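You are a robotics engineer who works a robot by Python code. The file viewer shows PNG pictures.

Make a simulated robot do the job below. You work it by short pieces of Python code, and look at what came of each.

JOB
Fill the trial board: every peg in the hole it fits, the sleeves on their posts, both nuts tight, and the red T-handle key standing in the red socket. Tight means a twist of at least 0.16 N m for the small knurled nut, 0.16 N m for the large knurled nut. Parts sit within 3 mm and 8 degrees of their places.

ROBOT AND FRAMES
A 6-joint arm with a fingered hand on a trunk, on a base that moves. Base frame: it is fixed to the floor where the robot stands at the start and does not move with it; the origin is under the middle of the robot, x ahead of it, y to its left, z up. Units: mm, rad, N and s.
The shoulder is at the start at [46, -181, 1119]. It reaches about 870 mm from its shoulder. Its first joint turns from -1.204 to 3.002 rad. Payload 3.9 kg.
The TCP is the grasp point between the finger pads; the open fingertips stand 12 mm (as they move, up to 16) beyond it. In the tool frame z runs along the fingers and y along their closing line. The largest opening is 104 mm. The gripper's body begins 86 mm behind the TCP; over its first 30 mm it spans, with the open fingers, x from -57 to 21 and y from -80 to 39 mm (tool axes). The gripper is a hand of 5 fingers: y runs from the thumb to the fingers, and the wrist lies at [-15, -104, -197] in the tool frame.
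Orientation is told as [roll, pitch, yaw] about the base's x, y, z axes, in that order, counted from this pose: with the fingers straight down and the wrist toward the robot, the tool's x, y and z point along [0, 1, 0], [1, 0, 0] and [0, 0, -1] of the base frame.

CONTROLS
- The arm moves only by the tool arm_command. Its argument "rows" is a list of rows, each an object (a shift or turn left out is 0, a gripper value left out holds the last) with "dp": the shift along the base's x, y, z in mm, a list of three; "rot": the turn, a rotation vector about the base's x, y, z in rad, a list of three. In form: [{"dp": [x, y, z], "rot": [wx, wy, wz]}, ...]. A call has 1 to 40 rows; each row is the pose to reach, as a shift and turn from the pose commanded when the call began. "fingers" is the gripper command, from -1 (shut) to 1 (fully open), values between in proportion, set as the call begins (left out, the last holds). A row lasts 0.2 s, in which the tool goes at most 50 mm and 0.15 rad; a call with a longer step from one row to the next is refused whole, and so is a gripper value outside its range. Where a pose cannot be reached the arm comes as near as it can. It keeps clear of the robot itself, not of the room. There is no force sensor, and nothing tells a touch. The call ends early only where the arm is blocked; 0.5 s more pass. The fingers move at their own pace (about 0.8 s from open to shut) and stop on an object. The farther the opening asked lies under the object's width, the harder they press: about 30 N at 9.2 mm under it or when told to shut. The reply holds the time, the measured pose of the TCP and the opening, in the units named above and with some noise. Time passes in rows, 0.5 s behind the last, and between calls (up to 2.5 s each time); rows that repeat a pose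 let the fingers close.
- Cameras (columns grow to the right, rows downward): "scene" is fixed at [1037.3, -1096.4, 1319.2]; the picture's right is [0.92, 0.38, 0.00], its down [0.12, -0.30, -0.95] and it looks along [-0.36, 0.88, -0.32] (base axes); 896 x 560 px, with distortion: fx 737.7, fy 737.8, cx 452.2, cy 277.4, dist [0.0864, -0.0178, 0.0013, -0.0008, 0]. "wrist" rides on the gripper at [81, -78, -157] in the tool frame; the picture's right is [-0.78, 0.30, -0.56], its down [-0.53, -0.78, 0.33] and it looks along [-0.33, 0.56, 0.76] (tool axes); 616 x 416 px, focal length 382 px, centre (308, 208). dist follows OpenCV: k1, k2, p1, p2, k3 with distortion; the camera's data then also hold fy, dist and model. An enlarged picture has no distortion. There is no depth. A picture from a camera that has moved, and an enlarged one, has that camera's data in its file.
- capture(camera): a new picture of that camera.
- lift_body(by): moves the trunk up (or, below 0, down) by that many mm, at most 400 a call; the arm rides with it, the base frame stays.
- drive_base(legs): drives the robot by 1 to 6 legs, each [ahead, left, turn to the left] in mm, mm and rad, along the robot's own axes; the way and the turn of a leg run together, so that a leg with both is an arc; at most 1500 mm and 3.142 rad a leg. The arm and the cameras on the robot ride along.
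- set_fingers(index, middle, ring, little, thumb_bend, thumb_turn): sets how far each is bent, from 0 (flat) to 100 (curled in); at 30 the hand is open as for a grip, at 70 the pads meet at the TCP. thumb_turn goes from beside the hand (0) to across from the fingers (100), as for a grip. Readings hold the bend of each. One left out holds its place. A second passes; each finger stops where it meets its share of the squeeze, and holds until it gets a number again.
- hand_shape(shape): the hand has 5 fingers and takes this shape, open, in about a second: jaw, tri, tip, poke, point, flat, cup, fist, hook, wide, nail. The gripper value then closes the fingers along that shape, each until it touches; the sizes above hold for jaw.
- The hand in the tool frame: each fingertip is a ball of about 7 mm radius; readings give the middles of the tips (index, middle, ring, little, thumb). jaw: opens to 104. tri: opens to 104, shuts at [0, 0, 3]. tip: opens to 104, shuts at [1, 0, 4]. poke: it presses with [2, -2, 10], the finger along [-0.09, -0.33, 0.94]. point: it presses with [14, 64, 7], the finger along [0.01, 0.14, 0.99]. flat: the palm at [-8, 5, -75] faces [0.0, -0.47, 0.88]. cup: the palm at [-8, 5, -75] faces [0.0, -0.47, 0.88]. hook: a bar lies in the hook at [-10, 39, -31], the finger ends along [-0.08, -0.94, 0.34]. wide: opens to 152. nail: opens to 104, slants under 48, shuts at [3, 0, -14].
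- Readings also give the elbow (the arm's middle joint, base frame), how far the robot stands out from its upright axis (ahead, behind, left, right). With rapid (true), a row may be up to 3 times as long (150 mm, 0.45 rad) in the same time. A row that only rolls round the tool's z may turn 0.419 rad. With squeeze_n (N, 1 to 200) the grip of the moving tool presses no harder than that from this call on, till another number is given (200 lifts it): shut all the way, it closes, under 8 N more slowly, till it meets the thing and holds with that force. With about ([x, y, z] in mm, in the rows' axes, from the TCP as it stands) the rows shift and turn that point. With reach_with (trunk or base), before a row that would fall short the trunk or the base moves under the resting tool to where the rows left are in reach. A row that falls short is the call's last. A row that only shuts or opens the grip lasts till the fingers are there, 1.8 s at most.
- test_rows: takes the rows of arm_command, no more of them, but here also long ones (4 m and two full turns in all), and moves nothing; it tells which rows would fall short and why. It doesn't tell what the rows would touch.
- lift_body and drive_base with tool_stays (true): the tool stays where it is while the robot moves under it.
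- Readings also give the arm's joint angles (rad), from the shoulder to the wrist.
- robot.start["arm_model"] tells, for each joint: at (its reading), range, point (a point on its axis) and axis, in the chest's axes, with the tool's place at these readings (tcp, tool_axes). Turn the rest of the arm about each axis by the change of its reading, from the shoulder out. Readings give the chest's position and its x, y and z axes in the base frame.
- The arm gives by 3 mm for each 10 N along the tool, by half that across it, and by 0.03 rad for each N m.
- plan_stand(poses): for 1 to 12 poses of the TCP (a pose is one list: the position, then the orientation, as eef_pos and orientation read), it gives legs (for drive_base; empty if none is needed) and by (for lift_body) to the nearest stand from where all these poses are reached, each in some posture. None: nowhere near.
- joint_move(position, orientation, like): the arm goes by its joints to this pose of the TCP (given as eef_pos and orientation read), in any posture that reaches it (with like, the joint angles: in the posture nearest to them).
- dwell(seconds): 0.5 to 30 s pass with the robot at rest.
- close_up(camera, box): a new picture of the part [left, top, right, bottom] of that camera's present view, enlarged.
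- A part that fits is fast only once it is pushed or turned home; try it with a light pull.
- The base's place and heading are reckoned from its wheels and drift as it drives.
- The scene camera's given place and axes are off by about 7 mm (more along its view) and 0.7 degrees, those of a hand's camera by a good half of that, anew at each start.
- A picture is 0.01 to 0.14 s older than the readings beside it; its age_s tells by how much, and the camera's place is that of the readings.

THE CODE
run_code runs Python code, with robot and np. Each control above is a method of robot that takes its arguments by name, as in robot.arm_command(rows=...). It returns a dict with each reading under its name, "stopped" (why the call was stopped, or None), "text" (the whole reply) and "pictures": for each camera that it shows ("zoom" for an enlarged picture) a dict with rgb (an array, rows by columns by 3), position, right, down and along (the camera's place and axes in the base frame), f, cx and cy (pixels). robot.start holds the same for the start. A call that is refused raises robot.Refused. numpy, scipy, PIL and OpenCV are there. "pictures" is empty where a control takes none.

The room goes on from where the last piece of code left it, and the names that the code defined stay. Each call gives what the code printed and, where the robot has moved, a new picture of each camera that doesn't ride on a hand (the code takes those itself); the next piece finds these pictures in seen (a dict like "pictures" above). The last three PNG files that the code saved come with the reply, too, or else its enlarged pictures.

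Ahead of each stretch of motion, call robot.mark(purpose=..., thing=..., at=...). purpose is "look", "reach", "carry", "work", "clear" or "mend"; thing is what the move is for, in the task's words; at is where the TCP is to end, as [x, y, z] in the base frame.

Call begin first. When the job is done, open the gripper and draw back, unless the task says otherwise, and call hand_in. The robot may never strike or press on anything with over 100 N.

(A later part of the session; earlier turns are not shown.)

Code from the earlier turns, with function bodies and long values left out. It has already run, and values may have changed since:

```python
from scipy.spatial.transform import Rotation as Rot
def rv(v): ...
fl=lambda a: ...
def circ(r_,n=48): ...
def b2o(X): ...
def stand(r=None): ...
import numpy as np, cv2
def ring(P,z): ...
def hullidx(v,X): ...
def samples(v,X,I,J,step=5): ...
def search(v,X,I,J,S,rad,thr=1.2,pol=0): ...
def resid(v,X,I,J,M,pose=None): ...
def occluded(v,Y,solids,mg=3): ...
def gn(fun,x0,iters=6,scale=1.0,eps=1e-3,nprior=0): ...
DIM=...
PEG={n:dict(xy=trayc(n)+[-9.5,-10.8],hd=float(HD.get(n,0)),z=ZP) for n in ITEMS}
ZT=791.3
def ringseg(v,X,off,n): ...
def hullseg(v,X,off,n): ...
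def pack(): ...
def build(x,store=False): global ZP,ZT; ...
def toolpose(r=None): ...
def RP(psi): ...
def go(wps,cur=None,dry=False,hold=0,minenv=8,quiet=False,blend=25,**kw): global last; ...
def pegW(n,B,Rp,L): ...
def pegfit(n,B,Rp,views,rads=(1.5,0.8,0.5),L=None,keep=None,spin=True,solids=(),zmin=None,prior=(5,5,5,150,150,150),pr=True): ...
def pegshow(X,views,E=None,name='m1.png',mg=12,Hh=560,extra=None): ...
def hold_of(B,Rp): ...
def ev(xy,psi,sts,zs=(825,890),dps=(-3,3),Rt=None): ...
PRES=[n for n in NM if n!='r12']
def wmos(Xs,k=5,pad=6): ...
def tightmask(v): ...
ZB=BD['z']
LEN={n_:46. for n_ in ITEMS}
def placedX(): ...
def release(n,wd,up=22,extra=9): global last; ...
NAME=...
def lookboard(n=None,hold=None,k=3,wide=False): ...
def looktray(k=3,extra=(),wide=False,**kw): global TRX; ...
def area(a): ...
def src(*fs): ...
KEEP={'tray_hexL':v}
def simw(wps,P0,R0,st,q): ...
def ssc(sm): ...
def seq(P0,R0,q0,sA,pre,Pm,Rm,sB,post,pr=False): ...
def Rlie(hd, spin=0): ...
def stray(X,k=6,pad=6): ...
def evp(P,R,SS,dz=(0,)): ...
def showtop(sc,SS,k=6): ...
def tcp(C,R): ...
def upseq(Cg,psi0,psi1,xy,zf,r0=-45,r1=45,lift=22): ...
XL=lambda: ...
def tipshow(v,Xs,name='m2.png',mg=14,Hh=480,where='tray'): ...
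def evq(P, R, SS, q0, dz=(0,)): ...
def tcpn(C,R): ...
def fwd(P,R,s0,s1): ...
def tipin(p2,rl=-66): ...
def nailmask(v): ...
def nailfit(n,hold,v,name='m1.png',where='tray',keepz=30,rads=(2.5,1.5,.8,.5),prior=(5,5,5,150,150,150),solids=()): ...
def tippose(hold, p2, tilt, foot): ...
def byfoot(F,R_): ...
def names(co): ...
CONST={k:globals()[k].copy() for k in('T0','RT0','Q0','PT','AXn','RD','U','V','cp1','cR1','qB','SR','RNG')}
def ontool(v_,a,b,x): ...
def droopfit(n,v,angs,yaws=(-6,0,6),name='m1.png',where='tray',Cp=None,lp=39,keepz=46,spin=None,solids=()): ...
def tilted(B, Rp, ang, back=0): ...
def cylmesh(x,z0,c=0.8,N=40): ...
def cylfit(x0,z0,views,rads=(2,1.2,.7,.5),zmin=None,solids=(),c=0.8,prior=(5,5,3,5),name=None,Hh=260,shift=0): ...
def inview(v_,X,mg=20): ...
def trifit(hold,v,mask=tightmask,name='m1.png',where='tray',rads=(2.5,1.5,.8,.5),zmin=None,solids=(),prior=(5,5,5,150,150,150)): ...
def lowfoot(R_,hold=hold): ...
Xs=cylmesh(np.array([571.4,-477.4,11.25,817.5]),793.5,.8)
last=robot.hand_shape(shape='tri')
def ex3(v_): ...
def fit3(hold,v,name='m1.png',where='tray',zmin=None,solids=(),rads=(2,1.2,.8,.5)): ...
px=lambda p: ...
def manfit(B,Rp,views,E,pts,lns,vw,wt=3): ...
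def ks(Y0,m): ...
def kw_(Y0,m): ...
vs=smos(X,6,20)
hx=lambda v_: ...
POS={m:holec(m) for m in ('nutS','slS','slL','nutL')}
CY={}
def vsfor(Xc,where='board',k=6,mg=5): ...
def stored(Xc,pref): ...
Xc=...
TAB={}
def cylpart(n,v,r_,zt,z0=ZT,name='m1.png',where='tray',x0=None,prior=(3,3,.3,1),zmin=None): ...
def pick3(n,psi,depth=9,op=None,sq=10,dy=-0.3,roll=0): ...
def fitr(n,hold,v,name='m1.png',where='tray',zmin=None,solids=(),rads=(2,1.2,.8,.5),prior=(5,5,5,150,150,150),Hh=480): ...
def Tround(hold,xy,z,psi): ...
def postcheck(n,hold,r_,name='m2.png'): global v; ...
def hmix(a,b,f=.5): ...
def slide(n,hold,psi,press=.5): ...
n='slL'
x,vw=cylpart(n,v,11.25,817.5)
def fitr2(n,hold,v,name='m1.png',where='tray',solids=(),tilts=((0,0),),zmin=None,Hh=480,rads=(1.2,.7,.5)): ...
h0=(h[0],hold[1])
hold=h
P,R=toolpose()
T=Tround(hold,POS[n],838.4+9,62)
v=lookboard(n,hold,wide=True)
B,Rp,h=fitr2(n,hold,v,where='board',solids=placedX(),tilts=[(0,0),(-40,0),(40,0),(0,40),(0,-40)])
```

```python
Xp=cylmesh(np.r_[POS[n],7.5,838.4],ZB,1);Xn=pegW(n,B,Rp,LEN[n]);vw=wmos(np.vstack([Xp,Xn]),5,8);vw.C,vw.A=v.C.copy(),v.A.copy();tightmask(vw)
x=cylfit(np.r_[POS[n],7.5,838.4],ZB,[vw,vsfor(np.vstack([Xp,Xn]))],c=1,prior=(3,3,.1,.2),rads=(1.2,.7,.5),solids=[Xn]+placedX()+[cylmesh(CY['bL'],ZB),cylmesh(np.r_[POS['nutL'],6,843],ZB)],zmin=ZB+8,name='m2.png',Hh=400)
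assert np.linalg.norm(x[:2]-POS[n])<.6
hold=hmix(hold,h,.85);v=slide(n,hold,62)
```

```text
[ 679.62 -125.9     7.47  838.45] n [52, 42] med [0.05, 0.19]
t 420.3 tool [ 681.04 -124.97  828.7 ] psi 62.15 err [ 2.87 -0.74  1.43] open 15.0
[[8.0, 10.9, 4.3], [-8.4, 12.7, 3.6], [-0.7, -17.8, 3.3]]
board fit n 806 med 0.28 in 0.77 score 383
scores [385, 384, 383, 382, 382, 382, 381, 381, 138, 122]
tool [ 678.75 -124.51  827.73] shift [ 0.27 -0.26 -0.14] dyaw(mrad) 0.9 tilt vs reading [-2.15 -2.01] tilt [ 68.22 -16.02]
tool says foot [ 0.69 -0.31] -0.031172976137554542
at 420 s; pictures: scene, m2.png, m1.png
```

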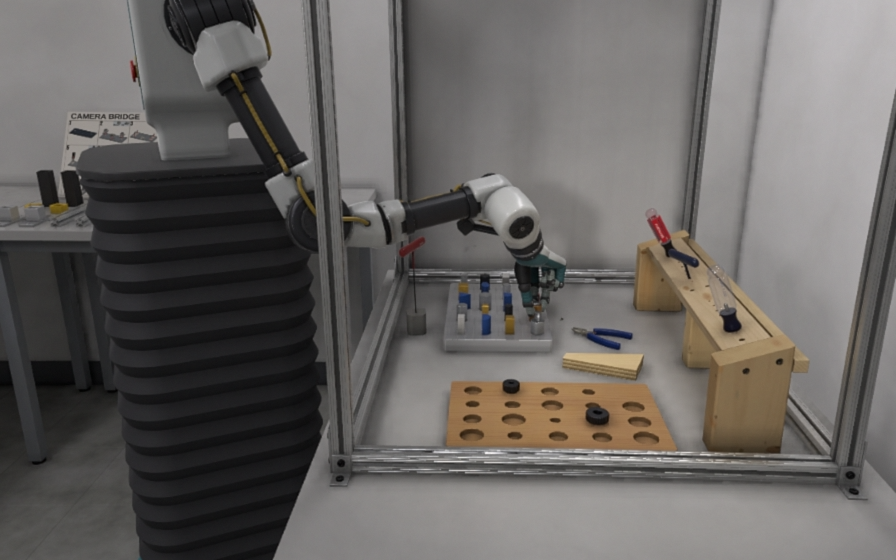

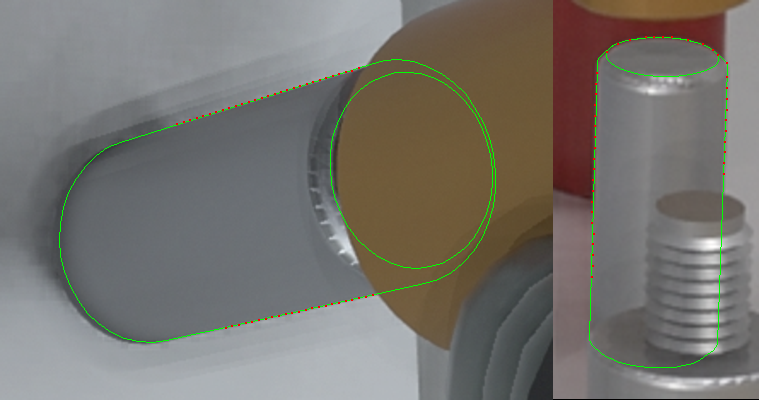

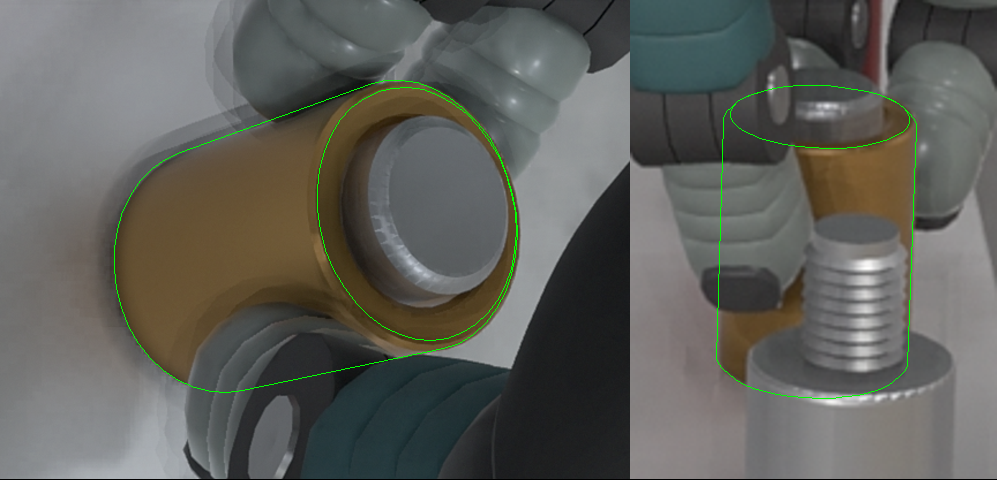

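```python
KEEP['board_slL']=v;release(n,23,extra=7);PRES.remove('slL')
SN=np.array([(ub,vb,h_) for ub in (45,75,100,120,136) for vb in range(-260,121,20) for h_ in range(0,76,5) if not (vb>=60 and ub>105)]);print(len(SN))
PN=np.arange(-120,211,10)
def runs(a,thr):
    best=(0,0,0);i=0
    while i<len(a):
        if a[i]>thr:
            j=i
            while j+1<len(a) and a[j+1]>thr: j+=1
            if PN[j]-PN[i]>best[0]: best=(PN[j]-PN[i],PN[i],PN[j])
            i=j+1
        else: i+=1
    return best
for m in ('nutS','nutL'):
    TAB[m]=np.array([ev(POS[m],p_,SN,zs=(842,),dps=(0,)) for p_ in PN])
    for thr in (20,12):
        rr=np.array([runs(TAB[m][:,i],thr) for i in range(len(SN))]);o=np.argsort(-rr[:,0],kind='stable')[:10];print(m,thr,[(SN[i].tolist(),rr[i].tolist()) for i in o])
```

```text
t 421.6 open 30.0 [58.0, 58.0, 97.0, 97.0, 58.0, 100.0] [[9.1, 22.7, 4.3], [-9.7, 21.8, 4.7], [0.2, -23.0, 2.9]] None
1472
nutS 20 [([120, -120, 70], [150, 20, 170]), ([120, -80, 65], [140, 30, 170]), ([120, -20, 60], [140, 30, 170]), ([136, -180, 75], [140, 30, 170]), ([136, -140, 70], [140, 30, 170]), ([136, -120, 70], [140, 30, 170]), ([136, -80, 65], [140, 30, 170]), ([136, -40, 60], [140, 30, 170]), ([136, -20, 60], [140, 30, 170]), ([100, -120, 70], [130, 20, 150])]
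nutS 12 [([136, -160, 75], [170, 10, 180]), ([136, -100, 70], [170, 10, 180]), ([100, -100, 70], [160, 10, 170]), ([100, 0, 60], [160, 10, 170]), ([120, -160, 75], [160, 10, 170]), ([120, -100, 70], [160, 10, 170]), ([120, 40, 55], [160, 10, 170]), ([136, -180, 75], [160, 20, 180]), ([136, -120, 70], [160, 20, 180]), ([136, -60, 65], [160, 20, 180])]
nutL 20 [([120, -100, 45], [170, -20, 150]), ([100, -100, 45], [160, -20, 140]), ([136, -80, 40], [160, -10, 150]), ([136, -60, 40], [160, -10, 150]), ([75, -140, 50], [150, -20, 130]), ([100, -160, 45], [150, -10, 140]), ([100, -140, 45], [150, -10, 140]), ([100, -120, 45], [150, -10, 140]), ([100, -40, 40], [150, -20, 130]), ([120, -100, 40], [150, -10, 140])]
nutL 12 [([100, -80, 45], [180, -30, 150]), ([136, -100, 45], [180, -20, 160]), ([75, -140, 50], [170, -30, 140]), ([75, -120, 50], [170, -30, 140]), ([100, -140, 45], [170, -20, 150]), ([100, -120, 45], [170, -20, 150]), ([100, -100, 45], [170, -20, 150]), ([100, -20, 40], [170, -30, 140]), ([120, -140, 45], [170, -20, 150]), ([120, -120, 45], [170, -20, 150])]
at 422 s; pictures: scene
```

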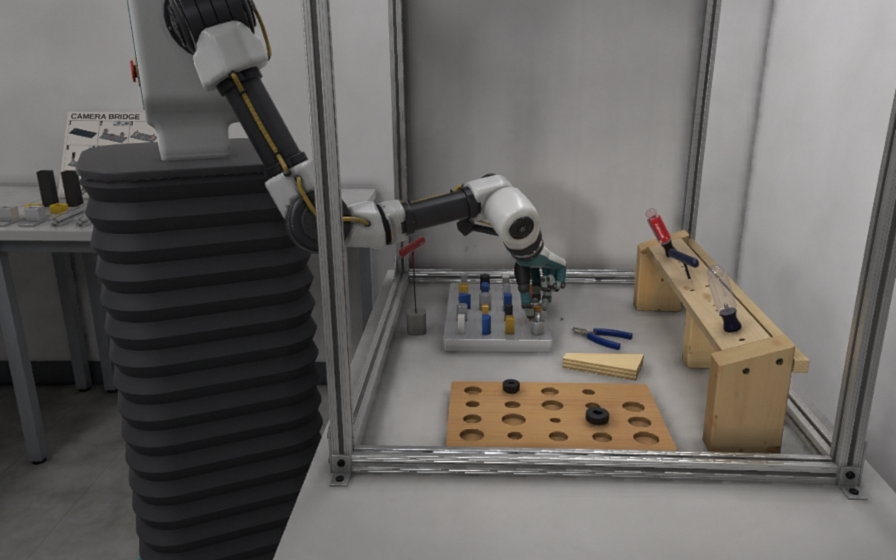

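```python
P,R=toolpose();q0=np.array(last['joint angles']);s0=stand();xy=PEG['nutL']['xy'];print(s0)
for psi in (-60,-45,-30,-15,0,15,30):
    a=simw([(np.r_[P[:2],872],R),(np.r_[xy,845],RP(psi)),(np.r_[xy,806],RP(psi))],P,R,s0,q0)
    print(psi,round(ssc(a)),a['near'],a['n'],a['bellows'],a['smin'],a['lim'],end=' ')
    for sB in ((120,-100,45),(100,-100,45),(136,-80,40),(120,-100,40)):
        sc,o=seq(np.r_[xy,830],RP(psi),a['q'],s0,[(np.r_[xy,870],RP(psi))],np.r_[POS['nutL'],875],RP(140),sB,[(np.r_[POS['nutL'],850],RP(140)),(np.r_[POS['nutL'],845],RP(60)),(np.r_[POS['nutL'],838],RP(-10))]);print('|',sB,round(sc),end='')
    print()
for st in ((120,-100,45),(136,-80,40),(120,-100,40),(136,-100,40),(136,-120,40)):
    print(st,[(p_,round(ev(xy,p_,[st],zs=(806,860),dps=(0,))[0])) for p_ in (-90,-75,-60,-45,-30)],[round(ev(POS['nutL'],p_,[st],zs=(835,850),dps=(0,))[0]) for p_ in (-30,-20,-10,0,20,60,100,130,140,150,160)])
```

```text
[ 97.71 -85.38  24.33]
-60 34 {} 20 35 54 0.67 | (120, -100, 45) -35| (100, -100, 45) -30| (136, -80, 40) -119| (120, -100, 40) -119
-45 41 {} 18 35 68 0.67 | (120, -100, 45) -33| (100, -100, 45) -28| (136, -80, 40) -24| (120, -100, 40) 8
-30 41 {} 16 35 69 0.67 | (120, -100, 45) -31| (100, -100, 45) -27| (136, -80, 40) -23| (120, -100, 40) 8
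-15 39 {} 14 35 59 0.67 | (120, -100, 45) -29| (100, -100, 45) -24| (136, -80, 40) -21| (120, -100, 40) 8
0 28 {} 13 35 48 0.67 | (120, -100, 45) -25| (100, -100, 45) 0| (136, -80, 40) 2| (120, -100, 40) 10
15 16 {'postR': (40, 2)} 13 35 36 0.67 | (120, -100, 45) 2| (100, -100, 45) 7| (136, -80, 40) 7| (120, -100, 40) 14
30 -99 {} 13 35 13 0.49 | (120, -100, 45) 13| (100, -100, 45) 13| (136, -80, 40) 13| (120, -100, 40) 13
(120, -100, 45) [(-90, 15), (-75, 6), (-60, -99), (-45, -99), (-30, -99)] [5, 17, 24, 34, 40, 17, 31, 32, 30, 27, 8]
(136, -80, 40) [(-90, 22), (-75, 18), (-60, -99), (-45, -99), (-30, -99)] [-7, 9, 18, 30, 48, 29, 37, 36, 34, 19, -99]
(120, -100, 40) [(-90, 23), (-75, 26), (-60, 6), (-45, -14), (-30, -99)] [-12, 3, 15, 26, 57, 37, 41, 34, 29, 14, -99]
(136, -100, 40) [(-90, 23), (-75, 19), (-60, -7), (-45, -23), (-30, -99)] [-12, 4, 16, 27, 54, 27, 41, 38, 35, 17, -99]
(136, -120, 40) [(-90, 23), (-75, 9), (-60, -19), (-45, -37), (-30, -99)] [-15, -1, 14, 24, 57, 26, 45, 40, 37, 14, -99]
at 422 s; pictures: none, as the robot has not moved
```

```python
print([(p_,round(ev(POS['nutL'],p_,[s0],zs=(835,850),dps=(0,))[0])) for p_ in range(-20,170,10)])
a=simw([(np.r_[P[:2],872],R),(np.r_[xy,845],RP(-15)),(np.r_[xy,806],RP(-15))],P,R,s0,q0)
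for p2 in (110,120,130):
    b=simw([(np.r_[xy,870],RP(-15)),(np.r_[POS['nutL'],878],RP(p2)),(np.r_[POS['nutL'],850],RP(p2)),(np.r_[POS['nutL'],845],RP(25))],np.r_[xy,806],RP(-15),s0,a['q']);print(p2,round(ssc(b)),b)
for sB in ((120,-100,40),(120,-100,36),(110,-95,35)):
  for Pm,pm in (([700,-330,870],-20),([720,-300,870],-40),([743,-480,845],-75)):
    sc,o=seq(P,R,q0,s0,[(np.r_[P[:2],872],R)],np.array(Pm,float),RP(pm),sB,[(np.r_[xy,845],RP(-72)),(np.r_[xy,806],RP(-72))]);print(sB,Pm,round(sc),end=' ')
  print([round(ev(POS['nutL'],p_,[sB],zs=(835,850),dps=(0,))[0]) for p_ in range(-10,160,10)])
```

```text
[(-20, -16), (-10, -11), (0, -2), (10, 11), (20, 26), (30, 42), (40, 58), (50, 66), (60, 65), (70, 60), (80, 53), (90, 44), (100, 32), (110, 19), (120, 0), (130, -99), (140, -99), (150, -99), (160, -99)]
110 33 {'err': np.float64(0.0), 'env': 39, 'near': {'keyh': (39, 3)}, 'bellows': 37, 'smin': 53, 'lim': np.float64(0.26), 'q': array([ 0.14,  0.29,  0.  ,  1.6 ,  0.3 , -1.09, -0.  ]), 'n': 32}
120 21 {'err': np.float64(0.0), 'env': 39, 'near': {'keyh': (39, 3)}, 'bellows': 37, 'smin': 41, 'lim': np.float64(0.2), 'q': array([ 0.14,  0.29,  0.  ,  1.6 ,  0.3 , -1.09, -0.  ]), 'n': 35}
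130 -2 {'err': np.float64(0.0), 'env': 39, 'near': {'keyh': (39, 3)}, 'bellows': 37, 'smin': 18, 'lim': np.float64(0.13), 'q': array([ 0.14,  0.29,  0.  ,  1.6 ,  0.3 , -1.09, -0.  ]), 'n': 38}
(120, -100, 40) [700, -330, 870] -9 (120, -100, 40) [720, -300, 870] 37 (120, -100, 40) [743, -480, 845] 1 [15, 26, 42, 57, 55, 50, 40, 37, 39, 43, 42, 41, 40, 37, 34, 29, 14]
(120, -100, 36) [700, -330, 870] 28 (120, -100, 36) [720, -300, 870] 41 (120, -100, 36) [743, -480, 845] 36 [7, 20, 34, 51, 60, 56, 51, 49, 50, 52, 49, 47, 43, 38, 32, 25, 5]
(110, -95, 35) [700, -330, 870] 40 (110, -95, 35) [720, -300, 870] 41 (110, -95, 35) [743, -480, 845] 40 [5, 20, 33, 49, 61, 57, 52, 51, 52, 52, 49, 44, 39, 33, 25, 16, 8]
at 422 s; pictures: none, as the robot has not moved
```

```python
n='nutL';area('tray');P,R=toolpose();robot.mark(purpose='reach',thing=NAME[n],at=fl(b2o(np.r_[xy,806])))
go([(P+[0,0,14],R,14),(np.r_[P[:2],872],R),(np.r_[xy+[-12,55],862],RP(-5)),(np.r_[xy,842],RP(-15))])
v=looktray(wide=True);KEEP['tray_nutL']=v
Xc=cylmesh(np.r_[xy,15.5,807.6],ZT);vw=wmos(Xc,6,8);vw.C,vw.A=v.C.copy(),v.A.copy();tightmask(vw);vs=vsfor(Xc,'tray')
x=cylfit(np.r_[xy,15.5,807.6],795.5,[vw,vs],c=.6,name='m1.png',Hh=560,rads=(1.5,1,.7))
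Xs=[pegW(m,np.r_[POS[m],ZB],np.eye(3),32) for m in ('slS','slL')];vs=vsfor(np.vstack(Xs),mg=15);pegshow(Xs[0],[vs],None,'m2.png',Hh=600,mg=25,extra=lambda v_:[(v_.pr(Xs[1])[np.r_[hullidx(v_,Xs[1]),hullidx(v_,Xs[1])[0]]],'cyan')])
```

```text
14 rows {'err': np.float64(0.0), 'env': 39, 'near': {'keyh': (39, 2)}, 'bellows': 35, 'smin': 67, 'lim': np.float64(0.67), 'q': array([ 0.14,  0.75,  0.  ,  1.14,  0.43, -0.82,  0.54])} every row is in reach
t 425.3 tool [ 743.31 -478.75  840.16] psi -15.03 err [-0.3   0.83 -1.84] open 30.2
Traceback (most recent call last):
  File "code271", line 3, in <module>
    v=looktray(wide=True);KEEP['tray_nutL']=v
  File "code88", line 15, in looktray
    v=wview(settle(mosaic('wrist',[0,0,590,400],k)));TRX=X,OFF=build(pack());sol={m:X[OFF[m][0]:sum(OFF[m])] for m in PRES};o=[]
                                                                     ~~~~^^
  File "code46", line 27, in pack
    for n in PN: x+=list(PEG[n]['xy'])+[PEG[n]['hd']]+list(DIM[n])+list(WELL[n])
                         ~~~^^^
KeyError: np.int64(-120)
at 425 s; pictures: scene, 2660_zoom.png, 2661_zoom.png, 2662_zoom.png
```

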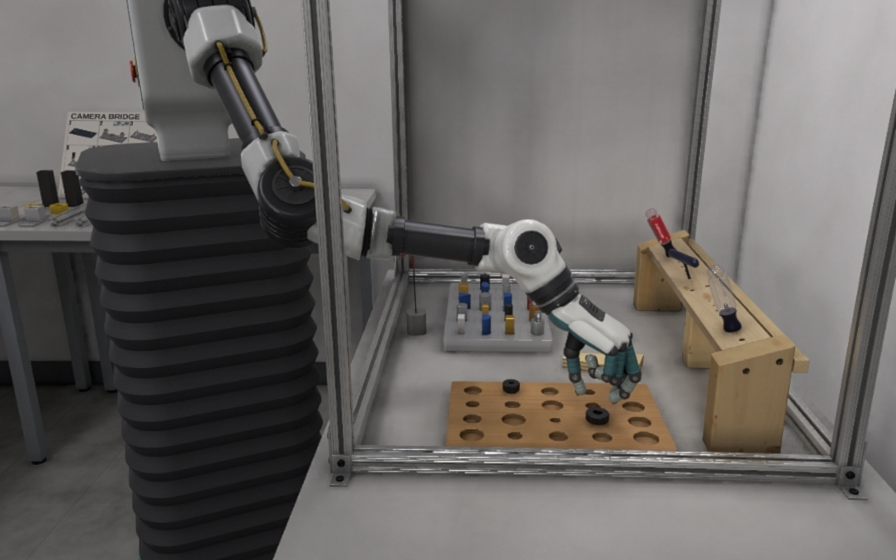

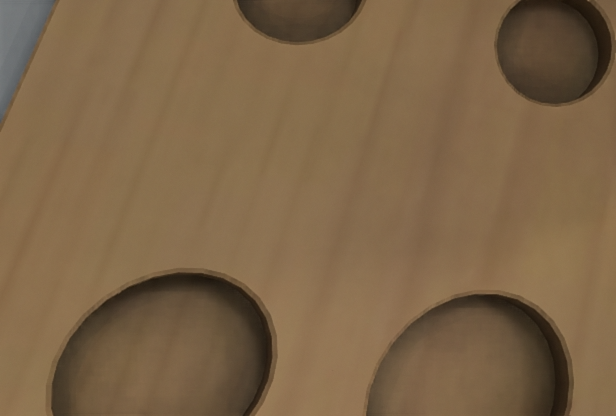

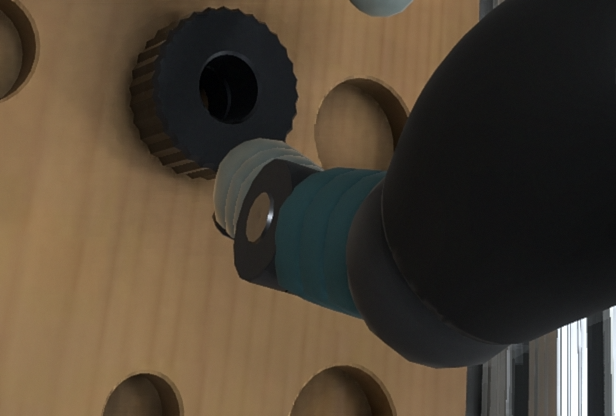

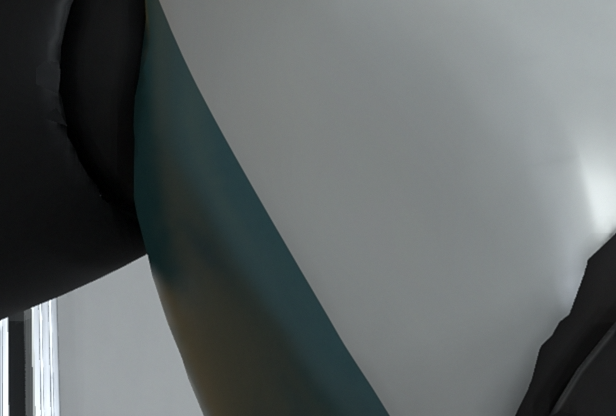

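```python
print(CONST.keys());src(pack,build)
import types,dis
mine={'PN','PS','SG','SN','TAB','CY','POS','BV','X0','SL','T','Ts','Xs','Xc','Xp','Xn','Pt','Rt','Pg','Rg','Bt','Rpt','VS','Cb','Pv','Ps','Ws','Tt','Pm','B1','B2','al','ft','px','kk','pts','lns','ks','kw_','hx','lo','hi','pp','t0','am','rr','res','s0','s2','q0','st','xy','sc','o','a','b','x','h','hl','h0','ims','ex3','runs','stored','slide','vsb','dz','cam','sm','tilt','psi','key','zs','thr','i','k','m','p'}
def gl(c):
    s={i.argval for i in dis.get_instructions(c) if i.opname=='LOAD_GLOBAL'}
    for k_ in c.co_consts:
        if isinstance(k_,types.CodeType): s|=gl(k_)
    return s
for nm,f in list(globals().items()):
    if isinstance(f,types.FunctionType) and f.__code__.co_filename.startswith('code'):
        c=gl(f.__code__)&mine
        if c: print(nm,f.__code__.co_filename,c,end='; ')
```

```text
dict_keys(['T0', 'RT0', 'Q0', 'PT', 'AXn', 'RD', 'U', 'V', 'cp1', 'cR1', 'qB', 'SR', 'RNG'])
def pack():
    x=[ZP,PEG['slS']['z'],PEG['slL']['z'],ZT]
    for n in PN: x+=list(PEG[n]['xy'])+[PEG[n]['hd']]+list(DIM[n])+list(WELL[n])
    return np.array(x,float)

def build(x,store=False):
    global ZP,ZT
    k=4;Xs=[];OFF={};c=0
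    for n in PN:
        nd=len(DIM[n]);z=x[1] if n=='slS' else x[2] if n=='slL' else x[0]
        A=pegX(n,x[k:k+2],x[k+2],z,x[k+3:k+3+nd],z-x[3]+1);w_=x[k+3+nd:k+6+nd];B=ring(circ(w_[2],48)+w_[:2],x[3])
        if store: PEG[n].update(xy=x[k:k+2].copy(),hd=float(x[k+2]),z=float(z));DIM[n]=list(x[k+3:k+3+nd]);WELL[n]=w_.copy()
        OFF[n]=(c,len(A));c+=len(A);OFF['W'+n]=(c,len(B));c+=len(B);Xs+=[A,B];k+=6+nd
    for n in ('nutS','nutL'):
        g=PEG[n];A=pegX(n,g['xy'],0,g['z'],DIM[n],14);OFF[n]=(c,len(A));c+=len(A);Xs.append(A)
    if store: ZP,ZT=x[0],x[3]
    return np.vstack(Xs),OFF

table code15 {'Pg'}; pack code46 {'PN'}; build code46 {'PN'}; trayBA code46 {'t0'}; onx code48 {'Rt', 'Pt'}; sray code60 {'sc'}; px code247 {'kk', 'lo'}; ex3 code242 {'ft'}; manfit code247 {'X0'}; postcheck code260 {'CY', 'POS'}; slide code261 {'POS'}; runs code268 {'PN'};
at 425 s; pictures: none, as the robot has not moved
```

```python
PSN=PN.copy();PN=[m for m in PEG if m[:3]!='nut'];CONST['PN']=list(PN)
def runs(a,thr):
    best=(0,0,0);i=0
    while i<len(a):
        if a[i]>thr:
            j=i
            while j+1<len(a) and a[j+1]>thr: j+=1
            if PSN[j]-PSN[i]>best[0]: best=(PSN[j]-PSN[i],PSN[i],PSN[j])
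            i=j+1
        else: i+=1
    return best
DIM['nutL']=[15.7];DIM['nutS']=[13.0]
v=looktray(wide=True);KEEP['tray_nutL']=v
Xc=cylmesh(np.r_[xy,15.5,807.6],ZT);vw=wmos(Xc,6,8);vw.C,vw.A=v.C.copy(),v.A.copy();tightmask(vw);vs=vsfor(Xc,'tray')
x=cylfit(np.r_[xy,15.5,807.6],795.5,[vw,vs],c=.6,name='m1.png',Hh=560,rads=(1.5,1,.7))
Xs=[pegW(m,np.r_[POS[m],ZB],np.eye(3),32) for m in ('slS','slL')];vs=vsfor(np.vstack(Xs),mg=15);pegshow(Xs[0],[vs],None,'m2.png',Hh=600,mg=25,extra=lambda v_:[(v_.pr(Xs[1])[np.r_[hullidx(v_,Xs[1]),hullidx(v_,Xs[1])[0]]],'cyan')])
```

```text
tray fit (391, np.float64(0.37), np.float64(0.84)) [220, 219, 214, 214, 209, 200, 197, 196, 195]
tool [ 742.   -478.17  839.81] shift [-0.05  0.52 -1.24] dyaw(mrad) -3.2 tilt vs reading [-0.72  0.36] tilt [-2.39 -0.75]
[ 743.72 -479.12   15.62  807.15] n [204, 82] med [1.3, 0.74]
at 425 s; pictures: m1.png, m2.png
```

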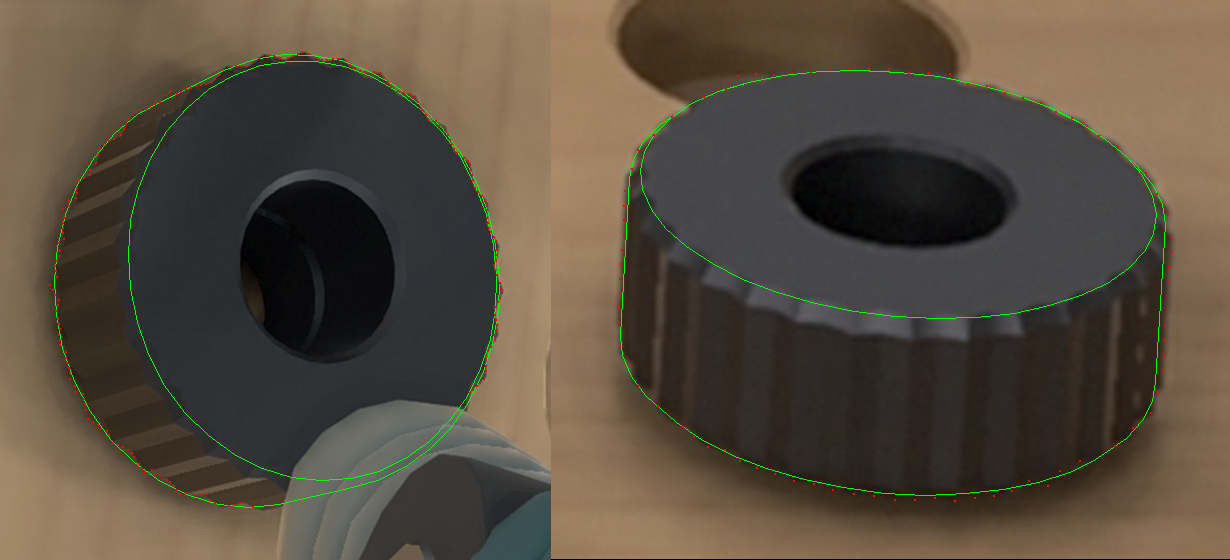

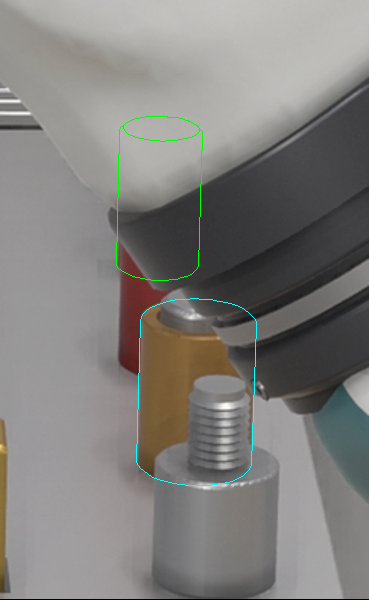

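```python
PEG[n].update(xy=x[:2].copy(),z=807.3);LEN[n]=22
hold=pick3(n,-15,depth=4.6,sq=7.5,dy=-0.8)
robot.mark(purpose='carry',thing=NAME[n],at=fl(b2o(np.r_[POS[n],856])))
P,R=toolpose();go([(P+[0,0,10],R,8),(P+[0,0,36],R,14)],quiet=True,blend=3);print([last['fingertips'][i] for i in (0,1,4)])
PRES.remove(n);P,R=toolpose();Xn=pegW(n,P+R@hold[0],R@hold[1],22);v=looktray(extra=[Xn])
vw,vs=tipshow(v,[Xn],name='m2.png',mg=10,Hh=560)
```

```text
t 426.3 tool [ 747.3  -478.33  805.42] psi -15.16 err [ 2.81  1.   -0.68] open 42.8
t 428.5 open 24.8 [62.0, 61.0, 100.0, 100.0, 59.0, 100.0] [[8.4, 16.6, 3.7], [-8.6, 18.9, 4.5], [-0.2, -21.9, 3.0]] None
t 429.7 tool [ 745.95 -479.3   843.02] psi -15.27 err [-1.18 -0.82  1.4 ] open 24.6
[[8.4, 16.6, 3.7], [-8.6, 18.9, 4.5], [-0.2, -21.9, 3.0]]
tray fit (363, np.float64(0.4), np.float64(0.8)) [193, 187, 184]
tool [ 744.69 -478.97  842.96] shift [-1.56  0.46  0.81] dyaw(mrad) 0.7 tilt vs reading [-3.16  1.1 ] tilt [3.1  1.94]
tips [array([ 762.9, -475.2,  839.4]), array([ 723.5, -473.4,  839.9])]
at 430 s; pictures: scene, m2.png
```

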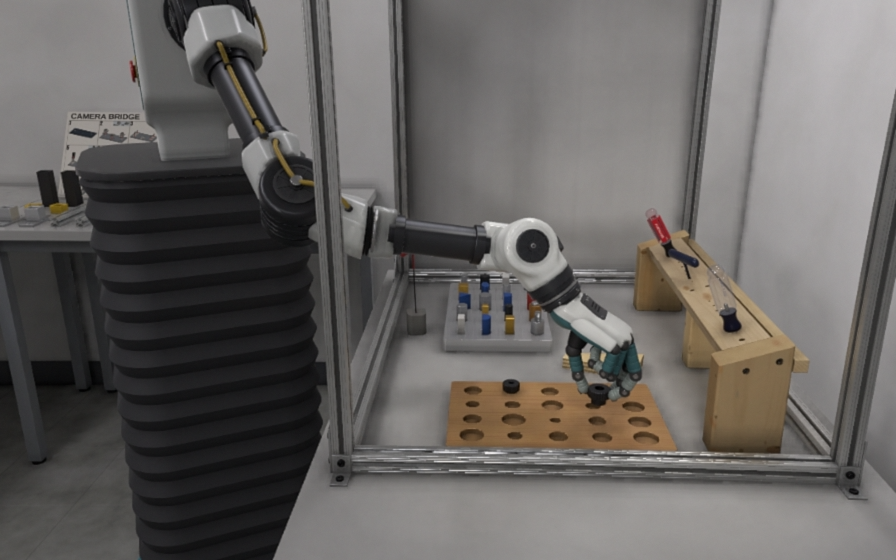

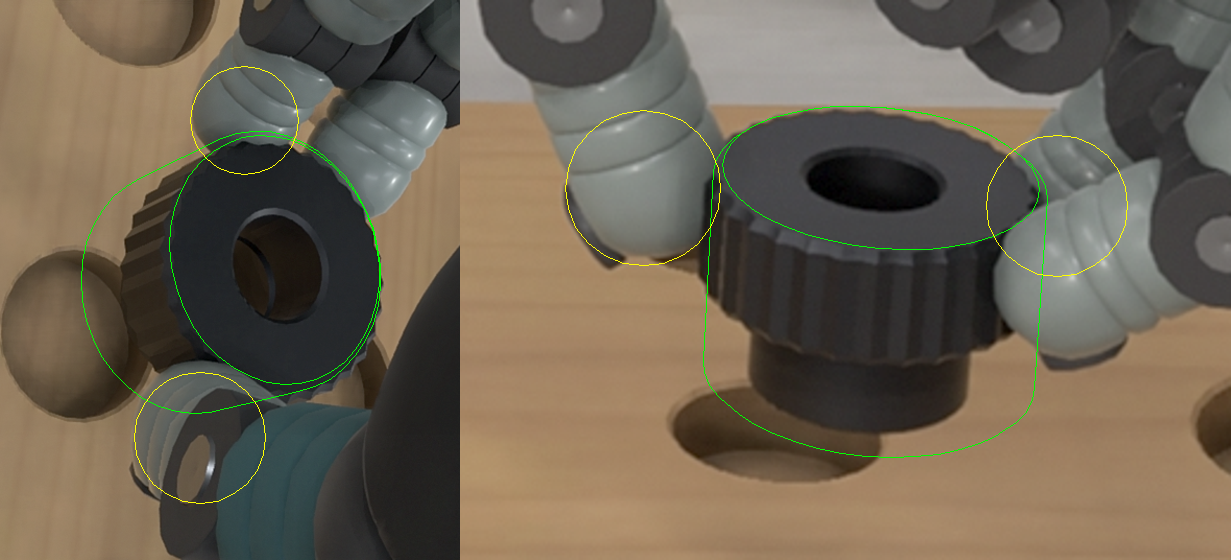

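```python
NUT={'nutL':dict(R=15.65,rc=10.5,hc=10,L=22,rb=6.15),'nutS':dict(R=12.7,rc=8,hc=10,L=22,rb=4.15)}
def nutmesh(d):
    A=cylmesh([0,0,d['R'],d['L']],d['hc'],.7);C=cylmesh([0,0,d['rc'],d['hc']+1],0,.4);Rg_=ring(circ(d['rb'],40),d['L']-.6)
    return np.vstack([A,C,Rg_]),[(0,len(A)),(len(A),len(C)),(len(A)+len(C),len(Rg_))]
def nutfit(n,B,Rp,views,keep=None,rads=(1.5,1,.6),dims=(),prior=(5,5,5,100,100),name='m1.png',solids=(),Hh=520,pr=True,extra=None):
    d=dict(NUT[n]);B0,R0=B.copy(),Rp.copy()
    for rad in rads:
        Xm,parts=nutmesh(d);X=Xm@Rp.T+B;E=[]
        for k,v_ in enumerate(views):
            o=[]
            for pi,(off,cnt) in enumerate(parts):
                I,J=(ringseg if pi==2 else hullseg)(v_,X,off,cnt)
                if not len(I): continue
                I,J,S=samples(v_,X,I,J,3)
                if not len(I): continue
                Y0=Xm[I]+(Xm[J]-Xm[I])*S[:,None];Y=Y0@Rp.T+B;M,ok,w_=search(v_,X,I,J,S,rad*v_.ppm(B),thr=.8)
                if pi==1: ok&=~occluded(v_,Y,[X[:parts[0][1]]],3)&(Y0[:,2]<d['hc']-.5)
                if pi==0:
                    pc=cv2.convexHull(v_.pr(X[parts[1][0]:sum(parts[1])]).astype(np.float32));ok&=np.array([cv2.pointPolygonTest(pc,(float(a),float(b)),True)<-2 for a,b in v_.pr(Y)]);w_=w_*.6
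                if pi==2: ok&=((Y-B)@(v_.C-B)*np.ones(len(Y))<1e9)&(((Y0[:,:2])@(Rp.T@(v_.C-B))[:2])<0)
                if keep and keep[k] is not None: ok&=keep[k](Y0,v_.pr(Y))
                if len(solids): ok&=~occluded(v_,Y,solids,3)
                o.append((I[ok],J[ok],M[ok],w_[ok]))
            E.append(tuple(np.concatenate(a) for a in zip(*o)))
        def mk(x):
            dd=dict(d)
            for i,k_ in enumerate(dims): dd[k_]=d[k_]+x[5+i]
            return dd,B+x[:3],rv(np.r_[x[3:5],0]/1000)@Rp
        def fun(x):
            dd,B_,R_=mk(x);X=nutmesh(dd)[0]@R_.T+B_
            return np.concatenate([resid(v_,X,I,J,M)*w_/.6 for v_,(I,J,M,w_) in zip(views,E) if len(I)]+[np.r_[B_-B0,Rot.from_matrix(R_@R0.T).as_rotvec()[:2]*1000]/np.array(prior),x[5:]/2])
        x,sd=gn(fun,np.zeros(5+len(dims)),4,1.5,nprior=5+len(dims));d,B,Rp=mk(x)
    Xm,parts=nutmesh(d);X=Xm@Rp.T+B
    if pr: print('nut',B,'tilt',Rp[:2,2]*1000,{k_:round(d[k_],2) for k_ in dims},'n',[len(e[0]) for e in E],'med',[round(float(np.median(np.abs(resid(v_,X,*e[:3])))),2) for v_,e in zip(views,E) if len(e[0])],'sd',sd[:5])
    def ex(v_):
        C=X[parts[1][0]:sum(parts[1])];hh=hullidx(v_,C);G=X[parts[2][0]:];return [(v_.pr(C)[np.r_[hh,hh[0]]],'cyan'),(v_.pr(np.r_[G,G[:1]]),'cyan')]+(extra(v_) if extra else [])
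    if name: pegshow(X[:parts[0][1]],views,E,name,Hh=Hh,mg=6,extra=ex)
    return B,Rp,d
def nutviews(n,B,Rp,v,where,more=()):
    P,R=toolpose();X=np.vstack([nutmesh(NUT[n])[0]@Rp.T+B]+list(more));vw=wmos(X,5,10);vw.C,vw.A=v.C.copy(),v.A.copy();tightmask(vw);vs=vsfor(X,where,6,10);ft=np.array(last['fingertips'],float)
    def ks(Y0,m):
        ok=np.ones(len(m),bool)
        for i in (0,1,4):
            c=P+R@ft[i]
            if np.linalg.norm(c-vs.C)>np.linalg.norm(B+Rp[:,2]*16-vs.C)+8: continue
            for dz in (0,-10,-20): ok&=np.linalg.norm(m-vs.pr(P+R@(ft[i]+[0,np.sign(ft[i][1])*(-dz*.6),dz])),axis=1)>9*vs.ppm(P)
        return ok
    return [vw,vs],[None,ks]
P,R=toolpose();VV,kp=nutviews(n,P+R@hold[0],R@hold[1],v,'tray')
B,Rp,d=nutfit(n,P+R@hold[0]+[-.3,0,0],R@hold[1],VV,kp,rads=(1.5,1,.7,.5),dims=('R','rc','hc','L','rb'));print(hold_of(B,Rp))
```

```text
nut [ 744.11 -479.33  822.37] tilt [  6.93 -13.19] {'R': np.float64(15.63), 'rc': np.float64(10.39), 'hc': np.float64(10.08), 'L': np.float64(21.65), 'rb': np.float64(6.4)} n [217, 95] med [0.73, 0.23] sd [0.03 0.04 0.05 3.21 2.44]
(array([-0.63, -0.52, 20.58]), array([[ 0.26,  0.97, -0.  ],
       [ 0.97, -0.26,  0.01],
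       [ 0.01, -0.01, -1.  ]]))
at 430 s; pictures: m1.png
```

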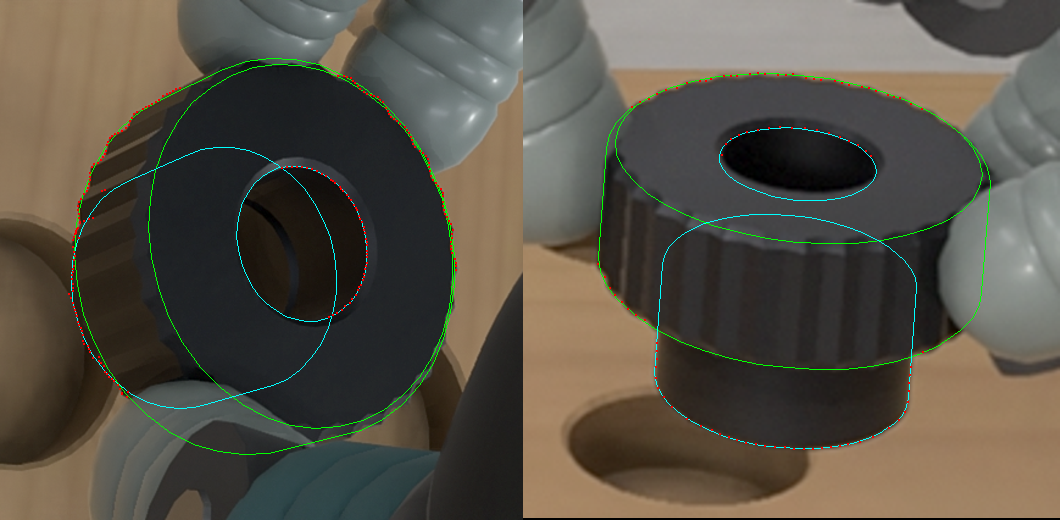

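```python
NUT[n].update(R=15.65,rc=10.4,hc=10.1,L=21.8,rb=6.4);LEN[n]=21.8;hold=hold_of(B,Rp);area('board');P,R=toolpose();T=Tround(hold,POS[n],842+8,110)
go([(np.r_[P[:2],866],R),(np.r_[T[0][:2],880],T[1]),T+(10,)]);print([last['fingertips'][i] for i in (0,1,4)])
v=lookboard(n,hold,wide=True);P,R=toolpose();Xb=cylmesh(np.r_[POS[n],12,826.4],ZB,.5)
VV,kp=nutviews(n,P+R@hold[0],R@hold[1],v,'board',more=[Xb]);B,Rp,d=nutfit(n,P+R@hold[0],R@hold[1],VV,kp,rads=(1.5,1,.7,.5));h=hold_of(B,Rp);print(h[0],hold[0],'off',B[:2]-POS[n])
Xn=pegW(n,B,Rp,LEN[n])
x=cylfit(np.r_[POS[n],12,826.4],ZB,VV,c=.5,prior=(3,3,.2,.5),rads=(1.2,.7,.5),solids=[Xn]+placedX(),name='m2.png',Hh=420)
x2=cylfit(np.r_[POS[n],5,842],839.3,VV[1:],c=.2,prior=(3,.01,1,2),rads=(1.2,.7,.4),zmin=840,name='m3.png',Hh=420)
```

```text
19 rows {'err': np.float64(0.0), 'env': 50, 'near': {}, 'bellows': 83, 'smin': 56, 'lim': np.float64(0.26), 'q': array([ 0.61,  0.42,  0.  ,  1.04,  1.  , -1.74, -1.61])} every row is in reach
t 433.9 tool [ 679.19 -183.86  871.93] psi 110.13 err [0.51 0.35 1.35] open 24.6
[[8.4, 16.6, 3.7], [-8.6, 18.9, 4.5], [-0.2, -21.9, 3.0]]
board fit n 1186 med 0.4 in 0.77 score 376
scores [378, 376, 376, 376, 376, 376, 376, 376, 376, 376, 375, 375, 374, 374, 277, 256]
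tool [ 678.68 -184.41  871.5 ] shift [ 2.   -0.12 -0.76] dyaw(mrad) 2.2 tilt vs reading [-0.23 -3.42] tilt [ 3.   13.99]
nut [ 679.72 -184.44  850.58] tilt [-11.06   3.79] {} n [212, 67] med [0.61, 0.24] sd [0.03 0.03 0.04 1.77 2.25]
[-0.87 -0.67 20.92] [-0.63 -0.52 20.58] off [ 0.27 -0.24]
[ 679.32 -183.97   11.99  826.56] n [104, 71] med [0.42, 0.4]
[ 679.33 -184.2     5.06  842.63] n [13] med [0.16]
at 434 s; pictures: scene, m1.png, m2.png, m3.png
```

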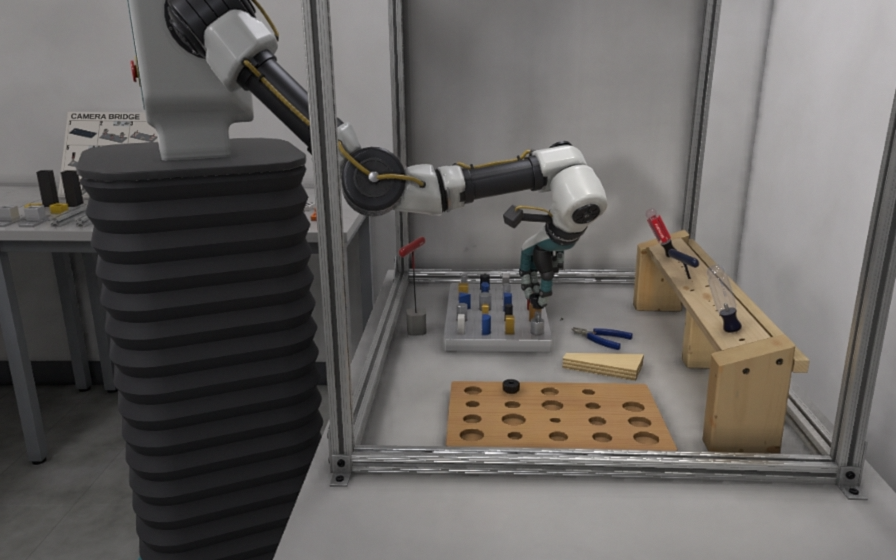

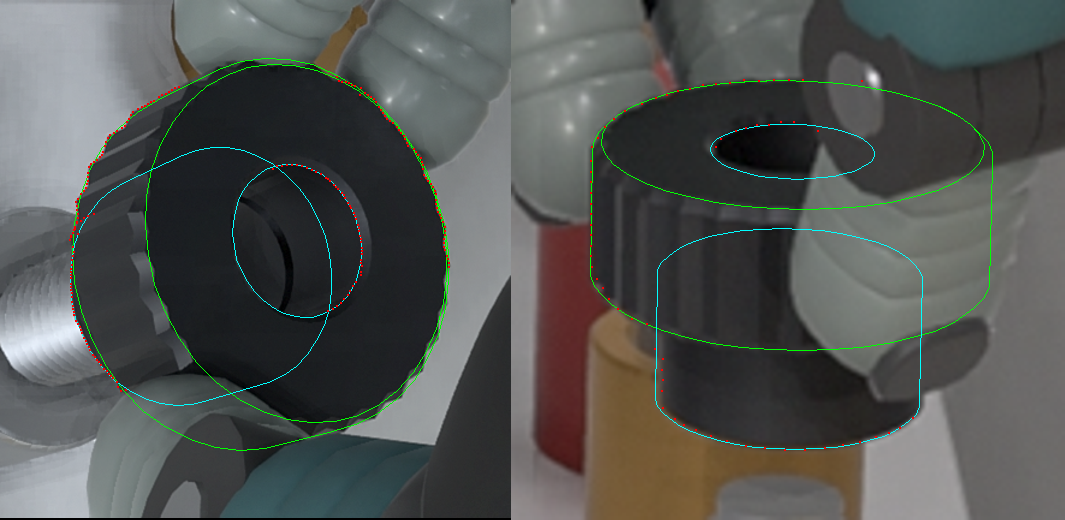

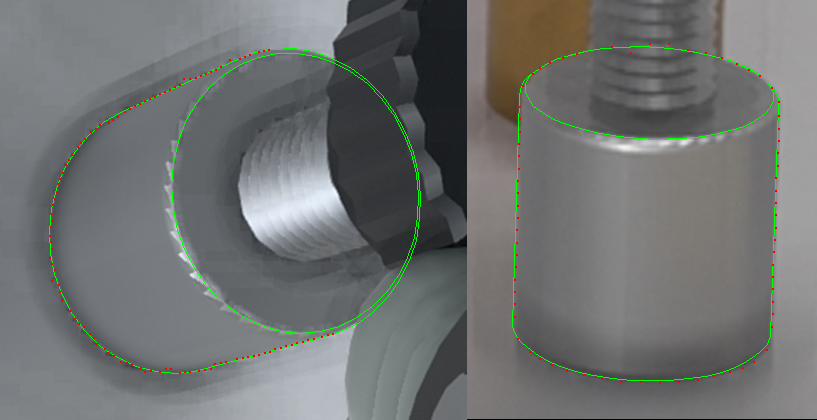

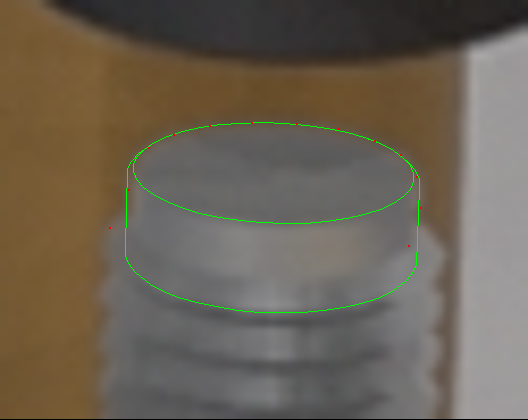

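```python
POS[n]=np.array([679.35,-184.08]);hold=hmix(hold,h,.7);ZS=826.5
robot.mark(purpose='carry',thing=NAME[n],at=fl(b2o(Tround(hold,POS[n],838.5,110)[0])))
go([Tround(hold,POS[n],844,110)+(4,),Tround(hold,POS[n],838.5,110)+(2.5,)],blend=1,quiet=True);print([last['fingertips'][i] for i in (0,1,4)])
def nutlook(n,hold,name='m1.png',B0=None,wide=False):
    global v
    v=lookboard(n,hold,wide=wide);P,R=toolpose();Bp=P+R@hold[0];Xb=cylmesh(np.r_[POS[n],12,826.5],ZB,.5)
    VV,kp=nutviews(n,Bp,R@hold[1],v,'board',more=[Xb]);B,Rp,d=nutfit(n,Bp if B0 is None else B0,R@hold[1],VV,kp,rads=(2,1.4,1,.7,.5),name=name,extra=lambda v_:[(v_.pr(Xb[np.r_[0:40,0]]),'yellow')])
    h=hold_of(B,Rp);print('gap to shoulder',round(B[2]-ZS,2),'off',B[:2]-POS[n],'hold',h[0],'shift in hand',h[0]-hold[0]);return B,Rp,h
B,Rp,h=nutlook(n,hold)
```

```text
t 435.8 tool [ 681.81 -184.32  858.17] psi 110.09 err [ 3.26 -0.21 -1.16] open 23.5
[[8.4, 16.6, 3.7], [-8.7, 19.1, 4.5], [-0.2, -21.9, 3.0]]
board fit n 1208 med 0.41 in 0.76 score 377
scores [378, 378, 378, 378, 378, 377, 377, 377, 376, 375]
tool [ 678.56 -184.78  859.27] shift [ 0.6  -0.19  1.34] dyaw(mrad) -0.9 tilt vs reading [-1.64 -3.71] tilt [ 0.69 14.03]
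nut [ 679.37 -184.64  838.05] tilt [8.11 6.89] {} n [211, 68] med [0.59, 0.28] sd [0.03 0.03 0.04 1.84 2.23]
gap to shoulder 11.55 off [ 0.02 -0.56] hold [-0.76 -0.47 21.22] shift in hand [0.04 0.15 0.4 ]
at 436 s; pictures: scene, m1.png
```

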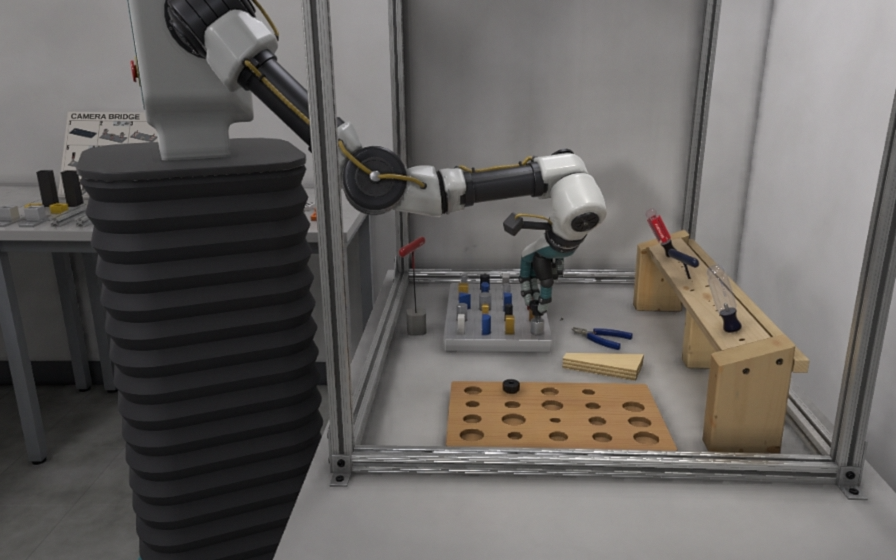

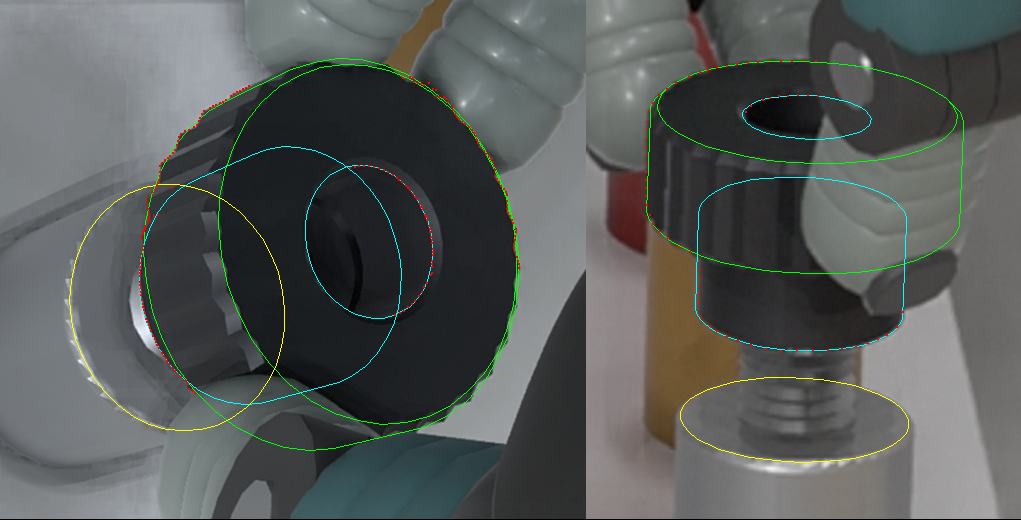

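```python
hold=hmix(hold,h,.5)
go([Tround(hold,POS[n],833.0,110)+(2.5,)],quiet=True);print([last['fingertips'][i] for i in (0,1,4)])
B,Rp,h=nutlook(n,hold)
```

```text
t 436.6 tool [ 681.04 -184.72  854.61] psi 109.98 err [ 2.58 -0.48  0.59] open 22.9
[[8.4, 16.6, 3.7], [-8.7, 19.1, 4.5], [-0.2, -21.9, 3.0]]
board fit n 1220 med 0.41 in 0.74 score 382
scores [382, 382, 381, 381, 381, 381, 381, 380, 380, 380]
tool [ 678.25 -184.31  854.96] shift [-0.94  0.62 -0.36] dyaw(mrad) 0.2 tilt vs reading [-0.24 -2.37] tilt [ 0.2  24.05]
nut [ 679.28 -183.98  833.68] tilt [5.88 9.38] {} n [210, 66] med [0.58, 0.33] sd [0.03 0.04 0.04 1.88 2.29]
gap to shoulder 7.18 off [-0.07  0.1 ] hold [-0.94 -0.54 21.28] shift in hand [-0.16  0.01  0.26]
at 437 s; pictures: scene, m1.png
```

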